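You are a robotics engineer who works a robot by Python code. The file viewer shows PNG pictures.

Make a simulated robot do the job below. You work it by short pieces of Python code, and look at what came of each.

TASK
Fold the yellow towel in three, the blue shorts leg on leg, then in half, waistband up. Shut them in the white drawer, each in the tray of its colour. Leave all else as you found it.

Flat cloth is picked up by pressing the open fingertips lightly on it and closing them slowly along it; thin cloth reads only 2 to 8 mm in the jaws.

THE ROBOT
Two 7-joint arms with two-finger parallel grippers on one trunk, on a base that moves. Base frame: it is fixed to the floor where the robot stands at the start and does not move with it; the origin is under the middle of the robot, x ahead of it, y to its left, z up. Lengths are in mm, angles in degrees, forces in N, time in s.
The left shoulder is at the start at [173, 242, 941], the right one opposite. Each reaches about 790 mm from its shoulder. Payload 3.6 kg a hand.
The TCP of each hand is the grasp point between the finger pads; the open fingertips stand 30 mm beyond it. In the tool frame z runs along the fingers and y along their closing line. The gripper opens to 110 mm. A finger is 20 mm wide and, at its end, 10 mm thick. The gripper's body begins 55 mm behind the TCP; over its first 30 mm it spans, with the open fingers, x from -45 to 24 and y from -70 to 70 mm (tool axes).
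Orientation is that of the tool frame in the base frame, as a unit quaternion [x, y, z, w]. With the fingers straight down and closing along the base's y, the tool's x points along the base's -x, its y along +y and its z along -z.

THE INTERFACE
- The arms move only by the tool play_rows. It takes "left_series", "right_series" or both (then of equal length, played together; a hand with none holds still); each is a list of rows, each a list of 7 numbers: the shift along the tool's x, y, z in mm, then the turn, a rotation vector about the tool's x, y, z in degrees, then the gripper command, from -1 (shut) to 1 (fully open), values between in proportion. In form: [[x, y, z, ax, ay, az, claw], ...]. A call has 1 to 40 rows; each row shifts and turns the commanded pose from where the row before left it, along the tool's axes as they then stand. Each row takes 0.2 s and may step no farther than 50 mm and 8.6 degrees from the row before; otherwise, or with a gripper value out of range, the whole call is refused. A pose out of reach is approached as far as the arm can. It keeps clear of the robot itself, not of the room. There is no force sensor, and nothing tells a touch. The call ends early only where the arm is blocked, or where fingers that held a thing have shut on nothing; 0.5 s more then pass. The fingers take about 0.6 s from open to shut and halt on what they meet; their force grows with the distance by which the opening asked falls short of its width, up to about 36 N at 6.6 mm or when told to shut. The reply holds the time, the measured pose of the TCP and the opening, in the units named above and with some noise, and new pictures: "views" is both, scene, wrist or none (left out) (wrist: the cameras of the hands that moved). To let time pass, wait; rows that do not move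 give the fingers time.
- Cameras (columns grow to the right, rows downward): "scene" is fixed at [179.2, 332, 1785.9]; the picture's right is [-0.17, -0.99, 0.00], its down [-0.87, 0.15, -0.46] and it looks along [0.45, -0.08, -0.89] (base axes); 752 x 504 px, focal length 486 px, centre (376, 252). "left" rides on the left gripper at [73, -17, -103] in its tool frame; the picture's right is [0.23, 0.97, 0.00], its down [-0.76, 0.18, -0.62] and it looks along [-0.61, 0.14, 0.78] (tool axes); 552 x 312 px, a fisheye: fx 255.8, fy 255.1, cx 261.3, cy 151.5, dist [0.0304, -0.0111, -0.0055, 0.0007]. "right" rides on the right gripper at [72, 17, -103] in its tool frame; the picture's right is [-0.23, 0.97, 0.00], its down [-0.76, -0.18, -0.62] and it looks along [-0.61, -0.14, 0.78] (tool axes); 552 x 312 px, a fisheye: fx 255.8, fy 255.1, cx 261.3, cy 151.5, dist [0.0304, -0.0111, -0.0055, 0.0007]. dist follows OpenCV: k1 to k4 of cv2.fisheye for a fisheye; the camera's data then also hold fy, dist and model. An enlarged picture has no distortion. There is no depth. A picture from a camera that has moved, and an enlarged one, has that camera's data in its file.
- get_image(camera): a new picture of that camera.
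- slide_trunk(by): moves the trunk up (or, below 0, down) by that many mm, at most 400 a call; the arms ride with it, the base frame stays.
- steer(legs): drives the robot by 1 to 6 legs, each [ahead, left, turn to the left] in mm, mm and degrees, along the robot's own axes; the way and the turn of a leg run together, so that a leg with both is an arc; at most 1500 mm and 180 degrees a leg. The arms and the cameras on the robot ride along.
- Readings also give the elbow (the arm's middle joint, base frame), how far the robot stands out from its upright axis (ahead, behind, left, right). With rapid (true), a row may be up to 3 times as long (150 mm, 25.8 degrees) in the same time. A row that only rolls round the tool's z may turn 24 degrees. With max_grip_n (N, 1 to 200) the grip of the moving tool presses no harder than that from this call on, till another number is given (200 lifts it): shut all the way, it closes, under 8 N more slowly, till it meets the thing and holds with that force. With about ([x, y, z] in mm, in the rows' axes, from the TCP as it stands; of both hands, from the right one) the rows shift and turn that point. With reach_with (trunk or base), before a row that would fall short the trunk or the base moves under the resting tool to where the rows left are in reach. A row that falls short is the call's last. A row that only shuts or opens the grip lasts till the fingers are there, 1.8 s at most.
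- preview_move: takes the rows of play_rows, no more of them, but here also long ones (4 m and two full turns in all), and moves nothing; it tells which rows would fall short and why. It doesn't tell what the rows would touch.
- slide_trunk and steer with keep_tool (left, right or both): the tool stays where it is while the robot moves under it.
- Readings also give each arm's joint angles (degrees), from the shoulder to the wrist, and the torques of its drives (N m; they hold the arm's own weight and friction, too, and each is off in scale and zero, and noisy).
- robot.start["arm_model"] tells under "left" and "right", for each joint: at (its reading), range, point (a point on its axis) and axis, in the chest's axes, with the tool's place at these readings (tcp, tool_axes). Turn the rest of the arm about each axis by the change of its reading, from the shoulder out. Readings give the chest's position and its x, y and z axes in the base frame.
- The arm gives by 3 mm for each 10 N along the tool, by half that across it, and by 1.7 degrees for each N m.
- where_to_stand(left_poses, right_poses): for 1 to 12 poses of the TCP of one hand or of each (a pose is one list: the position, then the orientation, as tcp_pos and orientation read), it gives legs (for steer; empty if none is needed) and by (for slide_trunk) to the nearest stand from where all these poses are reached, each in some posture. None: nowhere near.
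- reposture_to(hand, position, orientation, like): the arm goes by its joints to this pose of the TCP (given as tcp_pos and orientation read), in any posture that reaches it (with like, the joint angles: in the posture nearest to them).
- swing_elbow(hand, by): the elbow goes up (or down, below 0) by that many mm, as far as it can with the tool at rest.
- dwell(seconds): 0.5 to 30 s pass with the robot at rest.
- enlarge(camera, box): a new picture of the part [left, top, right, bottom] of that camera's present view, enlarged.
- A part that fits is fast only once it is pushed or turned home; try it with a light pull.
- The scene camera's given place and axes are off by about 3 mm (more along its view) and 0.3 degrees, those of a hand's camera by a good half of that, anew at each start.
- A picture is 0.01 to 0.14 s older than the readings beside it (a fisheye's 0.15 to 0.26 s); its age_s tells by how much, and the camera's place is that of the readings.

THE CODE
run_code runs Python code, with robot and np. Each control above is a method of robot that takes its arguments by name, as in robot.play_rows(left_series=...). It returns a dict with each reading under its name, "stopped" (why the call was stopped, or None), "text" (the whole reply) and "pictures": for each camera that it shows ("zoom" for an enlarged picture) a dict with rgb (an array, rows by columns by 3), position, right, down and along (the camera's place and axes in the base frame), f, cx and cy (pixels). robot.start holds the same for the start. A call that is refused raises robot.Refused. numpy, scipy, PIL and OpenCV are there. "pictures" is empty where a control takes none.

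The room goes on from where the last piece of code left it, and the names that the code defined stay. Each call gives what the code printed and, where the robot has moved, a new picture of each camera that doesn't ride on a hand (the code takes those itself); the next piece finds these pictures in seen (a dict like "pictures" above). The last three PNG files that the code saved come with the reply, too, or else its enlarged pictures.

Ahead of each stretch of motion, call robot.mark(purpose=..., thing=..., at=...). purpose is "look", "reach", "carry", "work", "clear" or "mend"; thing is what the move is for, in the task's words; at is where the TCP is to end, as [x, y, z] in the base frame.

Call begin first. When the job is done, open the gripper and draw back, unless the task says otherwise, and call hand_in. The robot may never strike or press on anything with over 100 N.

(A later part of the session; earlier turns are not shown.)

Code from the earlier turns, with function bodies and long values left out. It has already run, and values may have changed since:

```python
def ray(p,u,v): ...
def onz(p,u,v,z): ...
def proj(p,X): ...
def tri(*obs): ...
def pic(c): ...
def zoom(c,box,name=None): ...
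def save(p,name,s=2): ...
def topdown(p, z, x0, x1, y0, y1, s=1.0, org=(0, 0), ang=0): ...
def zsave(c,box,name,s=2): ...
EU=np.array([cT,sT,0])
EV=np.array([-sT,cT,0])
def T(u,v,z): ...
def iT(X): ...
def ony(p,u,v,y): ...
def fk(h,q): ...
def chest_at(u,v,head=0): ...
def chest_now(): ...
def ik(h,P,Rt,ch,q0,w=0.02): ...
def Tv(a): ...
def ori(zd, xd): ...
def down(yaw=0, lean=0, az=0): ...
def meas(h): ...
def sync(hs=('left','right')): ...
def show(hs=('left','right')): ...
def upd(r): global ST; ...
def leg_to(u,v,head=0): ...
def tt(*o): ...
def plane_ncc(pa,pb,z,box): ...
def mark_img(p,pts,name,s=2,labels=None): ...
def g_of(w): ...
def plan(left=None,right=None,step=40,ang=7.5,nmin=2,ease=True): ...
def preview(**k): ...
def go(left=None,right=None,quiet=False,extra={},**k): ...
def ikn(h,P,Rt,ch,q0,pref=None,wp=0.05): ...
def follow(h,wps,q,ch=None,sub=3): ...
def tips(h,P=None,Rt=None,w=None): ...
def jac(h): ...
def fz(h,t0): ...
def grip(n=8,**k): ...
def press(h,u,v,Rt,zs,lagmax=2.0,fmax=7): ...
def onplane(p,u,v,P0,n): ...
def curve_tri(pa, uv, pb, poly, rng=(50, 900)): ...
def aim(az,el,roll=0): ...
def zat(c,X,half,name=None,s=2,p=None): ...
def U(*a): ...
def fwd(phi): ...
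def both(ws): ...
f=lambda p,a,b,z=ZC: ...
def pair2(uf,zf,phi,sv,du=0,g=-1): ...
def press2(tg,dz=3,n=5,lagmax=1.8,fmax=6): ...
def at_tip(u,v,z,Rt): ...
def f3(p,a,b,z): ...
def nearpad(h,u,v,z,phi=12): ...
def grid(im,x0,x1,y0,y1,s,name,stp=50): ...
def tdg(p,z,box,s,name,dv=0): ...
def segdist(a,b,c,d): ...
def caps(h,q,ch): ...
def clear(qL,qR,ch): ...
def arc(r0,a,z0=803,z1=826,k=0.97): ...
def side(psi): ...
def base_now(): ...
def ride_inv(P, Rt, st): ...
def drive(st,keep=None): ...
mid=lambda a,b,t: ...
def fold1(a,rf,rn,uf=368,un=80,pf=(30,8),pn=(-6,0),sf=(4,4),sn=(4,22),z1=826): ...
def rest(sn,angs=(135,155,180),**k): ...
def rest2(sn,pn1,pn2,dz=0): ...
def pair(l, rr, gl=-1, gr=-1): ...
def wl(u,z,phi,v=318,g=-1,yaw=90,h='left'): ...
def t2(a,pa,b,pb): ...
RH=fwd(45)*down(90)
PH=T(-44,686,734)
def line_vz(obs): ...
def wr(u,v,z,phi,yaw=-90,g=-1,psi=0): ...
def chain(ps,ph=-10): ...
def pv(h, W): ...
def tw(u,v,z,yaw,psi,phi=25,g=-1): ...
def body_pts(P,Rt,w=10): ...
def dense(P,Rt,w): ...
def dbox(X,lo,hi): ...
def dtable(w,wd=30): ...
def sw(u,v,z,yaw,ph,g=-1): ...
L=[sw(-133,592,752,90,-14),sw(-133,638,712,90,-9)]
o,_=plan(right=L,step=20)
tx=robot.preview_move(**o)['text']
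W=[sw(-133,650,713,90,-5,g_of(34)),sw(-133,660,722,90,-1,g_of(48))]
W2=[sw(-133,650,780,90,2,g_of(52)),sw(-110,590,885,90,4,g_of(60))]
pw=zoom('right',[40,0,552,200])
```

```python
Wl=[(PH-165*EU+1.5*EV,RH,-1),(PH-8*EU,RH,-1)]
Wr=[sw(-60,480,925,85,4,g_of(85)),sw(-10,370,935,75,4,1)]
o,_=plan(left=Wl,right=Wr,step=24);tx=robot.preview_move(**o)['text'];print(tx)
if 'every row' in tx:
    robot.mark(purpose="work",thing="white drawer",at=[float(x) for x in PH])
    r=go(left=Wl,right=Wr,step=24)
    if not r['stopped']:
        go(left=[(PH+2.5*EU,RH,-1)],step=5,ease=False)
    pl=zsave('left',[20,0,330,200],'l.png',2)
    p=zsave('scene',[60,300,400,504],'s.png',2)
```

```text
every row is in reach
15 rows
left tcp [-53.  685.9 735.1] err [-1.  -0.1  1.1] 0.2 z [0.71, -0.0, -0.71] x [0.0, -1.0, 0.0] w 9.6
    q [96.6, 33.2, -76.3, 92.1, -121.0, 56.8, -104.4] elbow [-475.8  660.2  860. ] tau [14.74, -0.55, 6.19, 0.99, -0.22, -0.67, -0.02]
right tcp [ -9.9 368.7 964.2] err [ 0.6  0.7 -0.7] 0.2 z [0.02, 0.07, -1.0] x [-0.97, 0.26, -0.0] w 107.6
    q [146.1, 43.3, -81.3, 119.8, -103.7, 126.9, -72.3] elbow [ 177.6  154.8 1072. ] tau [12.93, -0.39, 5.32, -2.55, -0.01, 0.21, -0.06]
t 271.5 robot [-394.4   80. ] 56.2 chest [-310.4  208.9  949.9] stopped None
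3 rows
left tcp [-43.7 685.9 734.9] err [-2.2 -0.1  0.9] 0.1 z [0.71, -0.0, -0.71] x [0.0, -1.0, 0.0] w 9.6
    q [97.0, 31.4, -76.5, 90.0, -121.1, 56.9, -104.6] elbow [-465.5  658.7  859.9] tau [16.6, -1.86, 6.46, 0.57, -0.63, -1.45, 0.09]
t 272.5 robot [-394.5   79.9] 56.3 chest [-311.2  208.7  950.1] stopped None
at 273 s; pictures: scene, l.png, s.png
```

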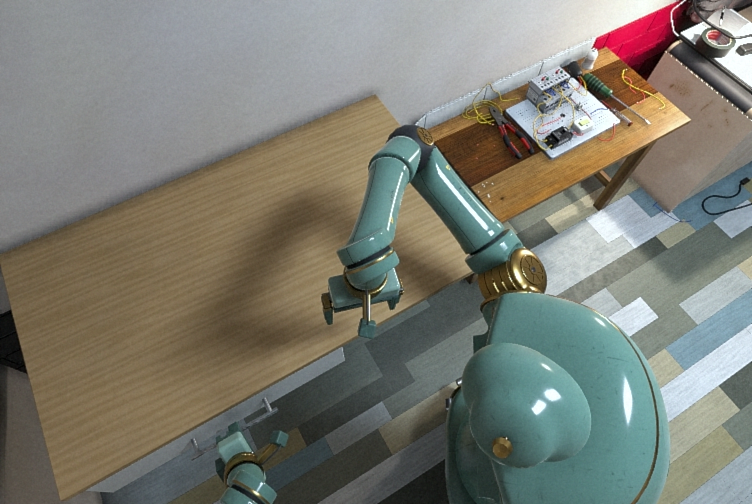

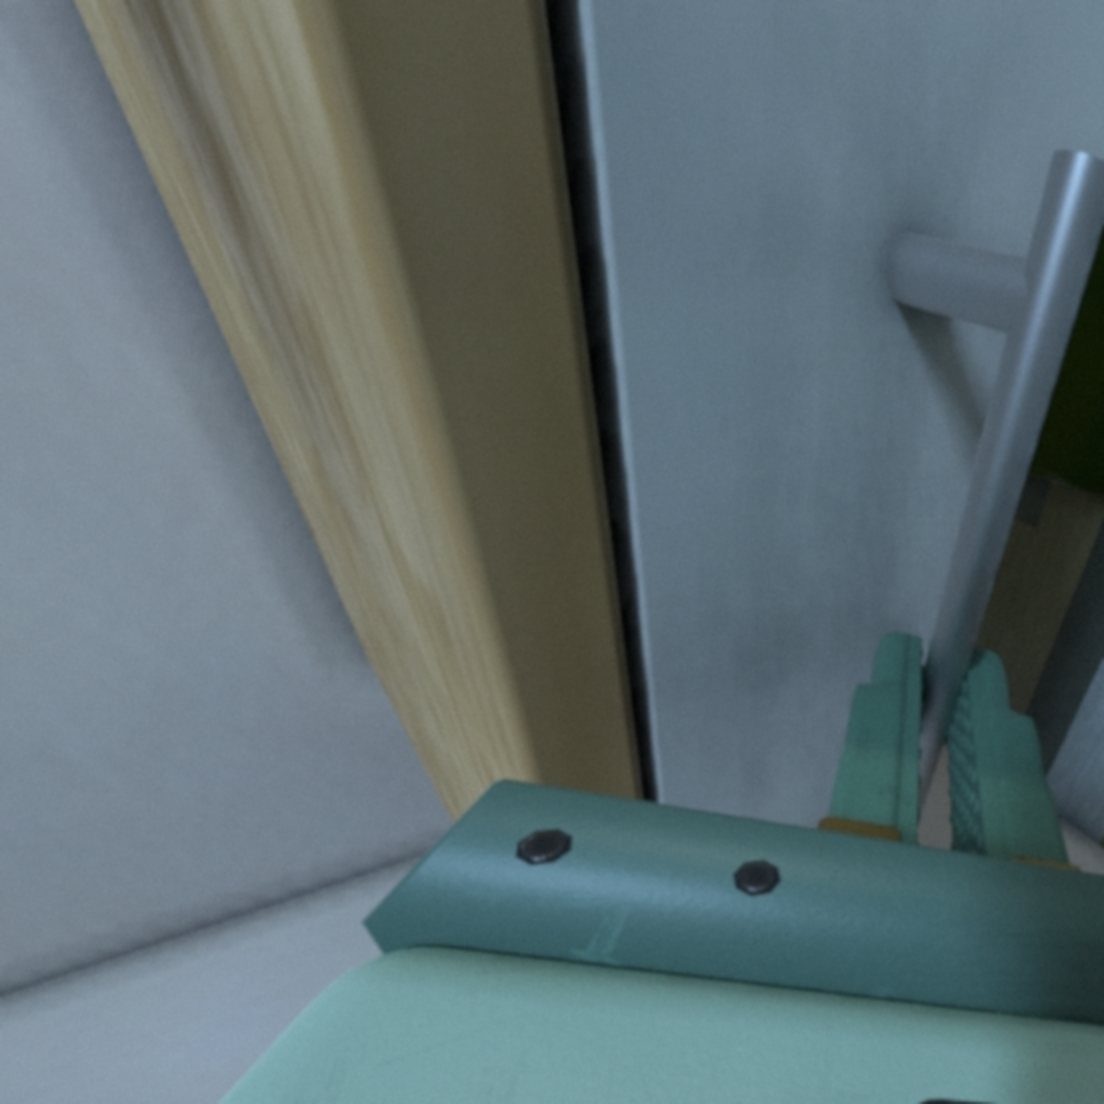

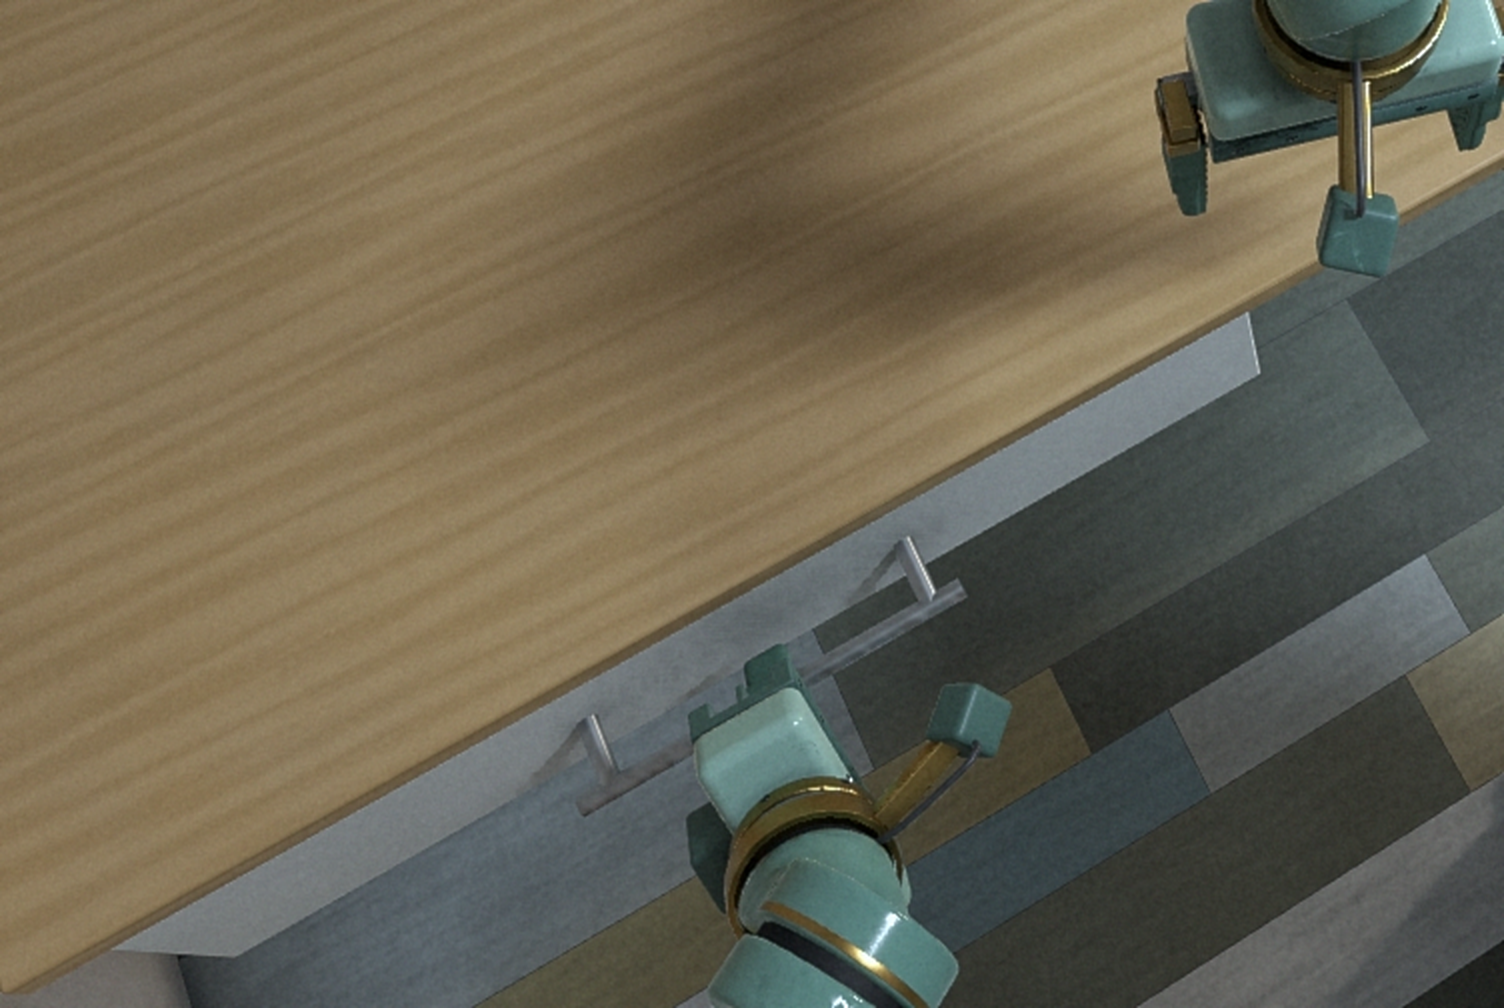

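```python
RE=fwd(30)*down(90)
robot.mark(purpose="clear",thing="white drawer",at=[float(x) for x in T(-190,660,880)])
go(left=[(PH+Tv([0,0,0.8]),RH,g_of(25))],nmin=2,ease=False)
Wl=[(PH+Tv([-32,0,32]),RH,g_of(28)),(T(-130,675,825),fwd(38)*down(90),g_of(65)),(T(-190,660,880),RE,1)]
print(pv('left',Wl))
go(left=Wl,step=30)
a=np.asarray(robot.start['pictures']['scene']['rgb']);b=np.asarray(pic('scene')['rgb'])
from PIL import Image
box=(170,330,370,480)
im=Image.new('RGB',(1600,600))
for i,x in enumerate((a,b)): im.paste(Image.fromarray(x.astype('uint8')).crop(box).resize((800,600),Image.BICUBIC),(800*i,0))
im.save('cmp.png')
box=(400,0,752,260);im=Image.new('RGB',(1408,520))
for i,x in enumerate((a,b)): im.paste(Image.fromarray(x.astype('uint8')).crop(box).resize((704,520),Image.BICUBIC),(704*i,0))
im.save('cmp2.png')
p=zoom('scene',[60,160,420,500]);save(p,'s.png',2);show()
```

```text
2 rows
left tcp [-43.4 686.6 734.6] err [ 0.6  0.6 -0.2] 0.1 z [0.71, -0.0, -0.71] x [0.0, -1.0, 0.0] w 24.8
    q [97.0, 31.6, -76.5, 90.2, -121.0, 56.8, -104.7] elbow [-465.5  658.7  859.9] tau [18.0, 0.85, 7.46, 1.0, 0.01, -0.58, 0.01]
t 273.3 robot [-394.3   80. ] 56.2 chest [-309.8  209.4  949.9] stopped None
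every row is in reach
8 rows
left tcp [-189.9  660.   879.8] err [ 0.1  0.  -0.2] 0.3 z [0.5, 0.0, -0.87] x [-0.0, -1.0, -0.0] w 109.7
    q [119.4, 50.6, -75.6, 112.1, -110.8, 89.7, -109.7] elbow [-564.   664.9  965.2] tau [14.3, -0.34, 6.84, -0.99, -0.01, -0.4, 0.01]
t 275.3 robot [-394.4   80. ] 56.2 chest [-310.   209.3  949.9] stopped None
left tcp [-189.9  660.   879.8] err [ 0.1  0.  -0.2] 0.3 z [0.5, 0.0, -0.87] x [-0.0, -1.0, -0.0] w 109.7
    q [119.4, 50.6, -75.6, 112.1, -110.8, 89.7, -109.7] elbow [-564.   664.9  965.2] tau [14.3, -0.34, 6.84, -0.99, -0.01, -0.4, 0.01]
right tcp [ -9.7 369.  963.6] err [ 0.9  1.1 -1.3] 0.2 z [0.02, 0.07, -1.0] x [-0.97, 0.26, -0.0] w 107.6
    q [146.1, 43.3, -81.3, 119.8, -103.7, 126.9, -72.4] elbow [ 177.5  154.6 1072. ] tau [13.66, -0.78, 5.72, -2.35, 0.02, 0.23, 0.01]
t 275.3 robot [-394.4   80. ] 56.2 chest [-310.   209.3  949.9] stopped None
at 275 s; pictures: scene, cmp.png, cmp2.png, s.png
```

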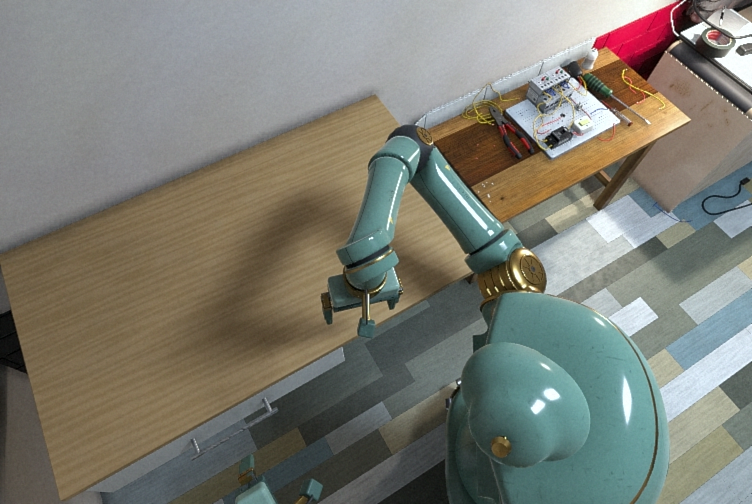

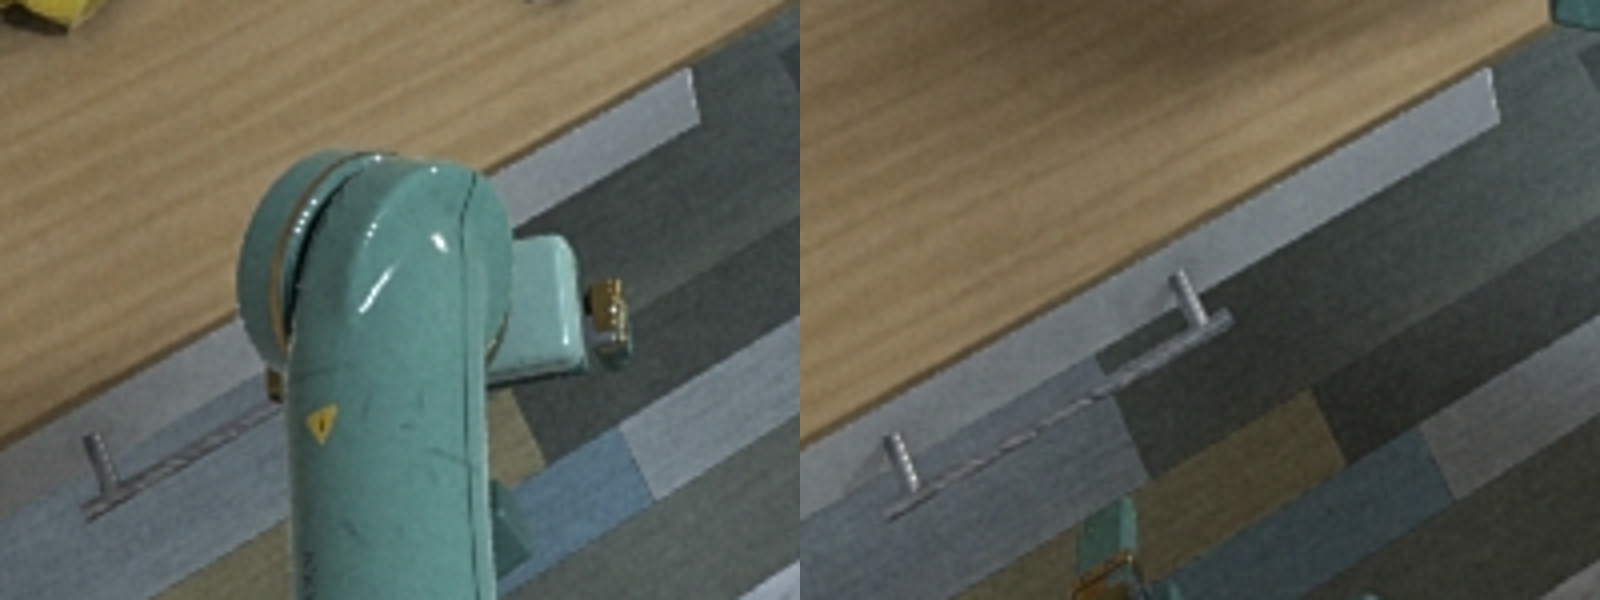

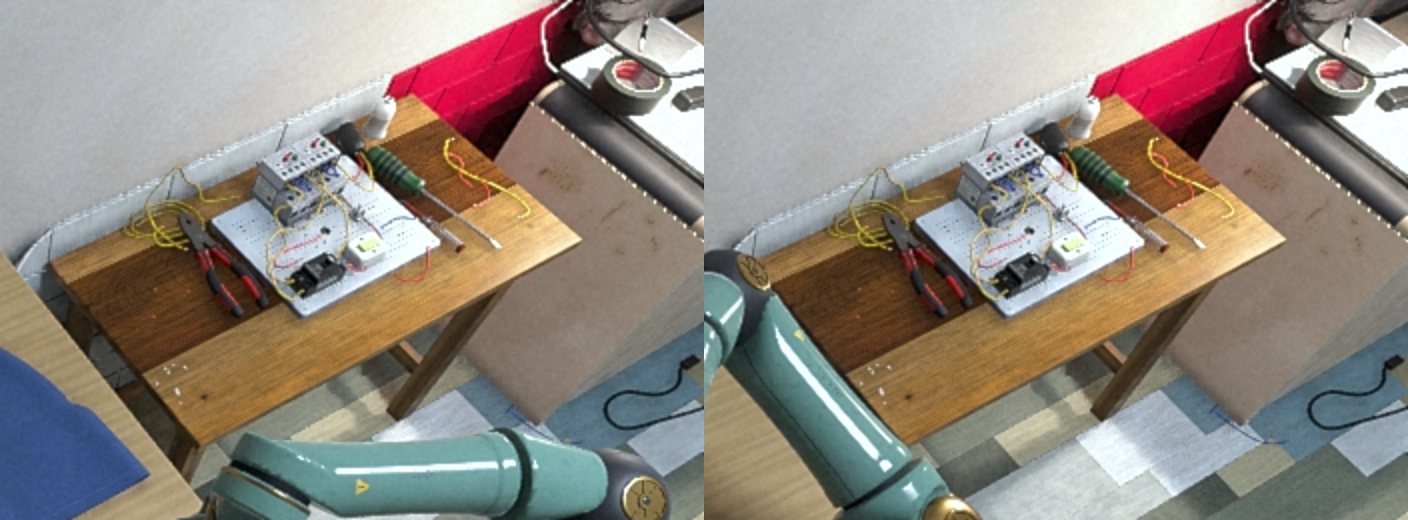

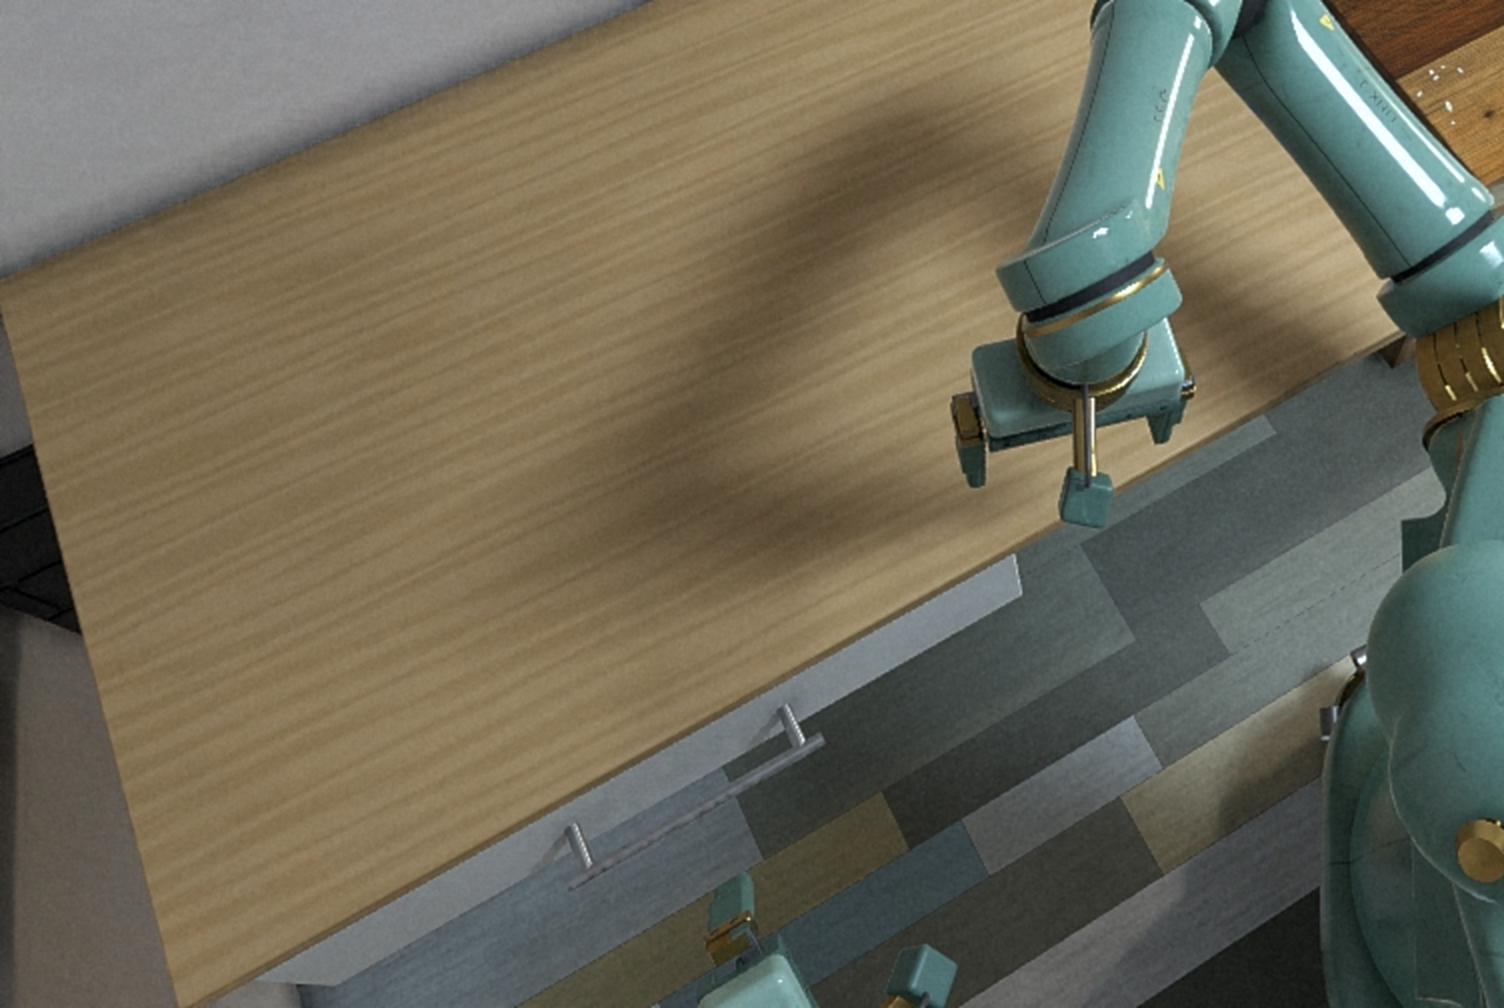

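Request:
hand_in()

```text
Handed in.
```

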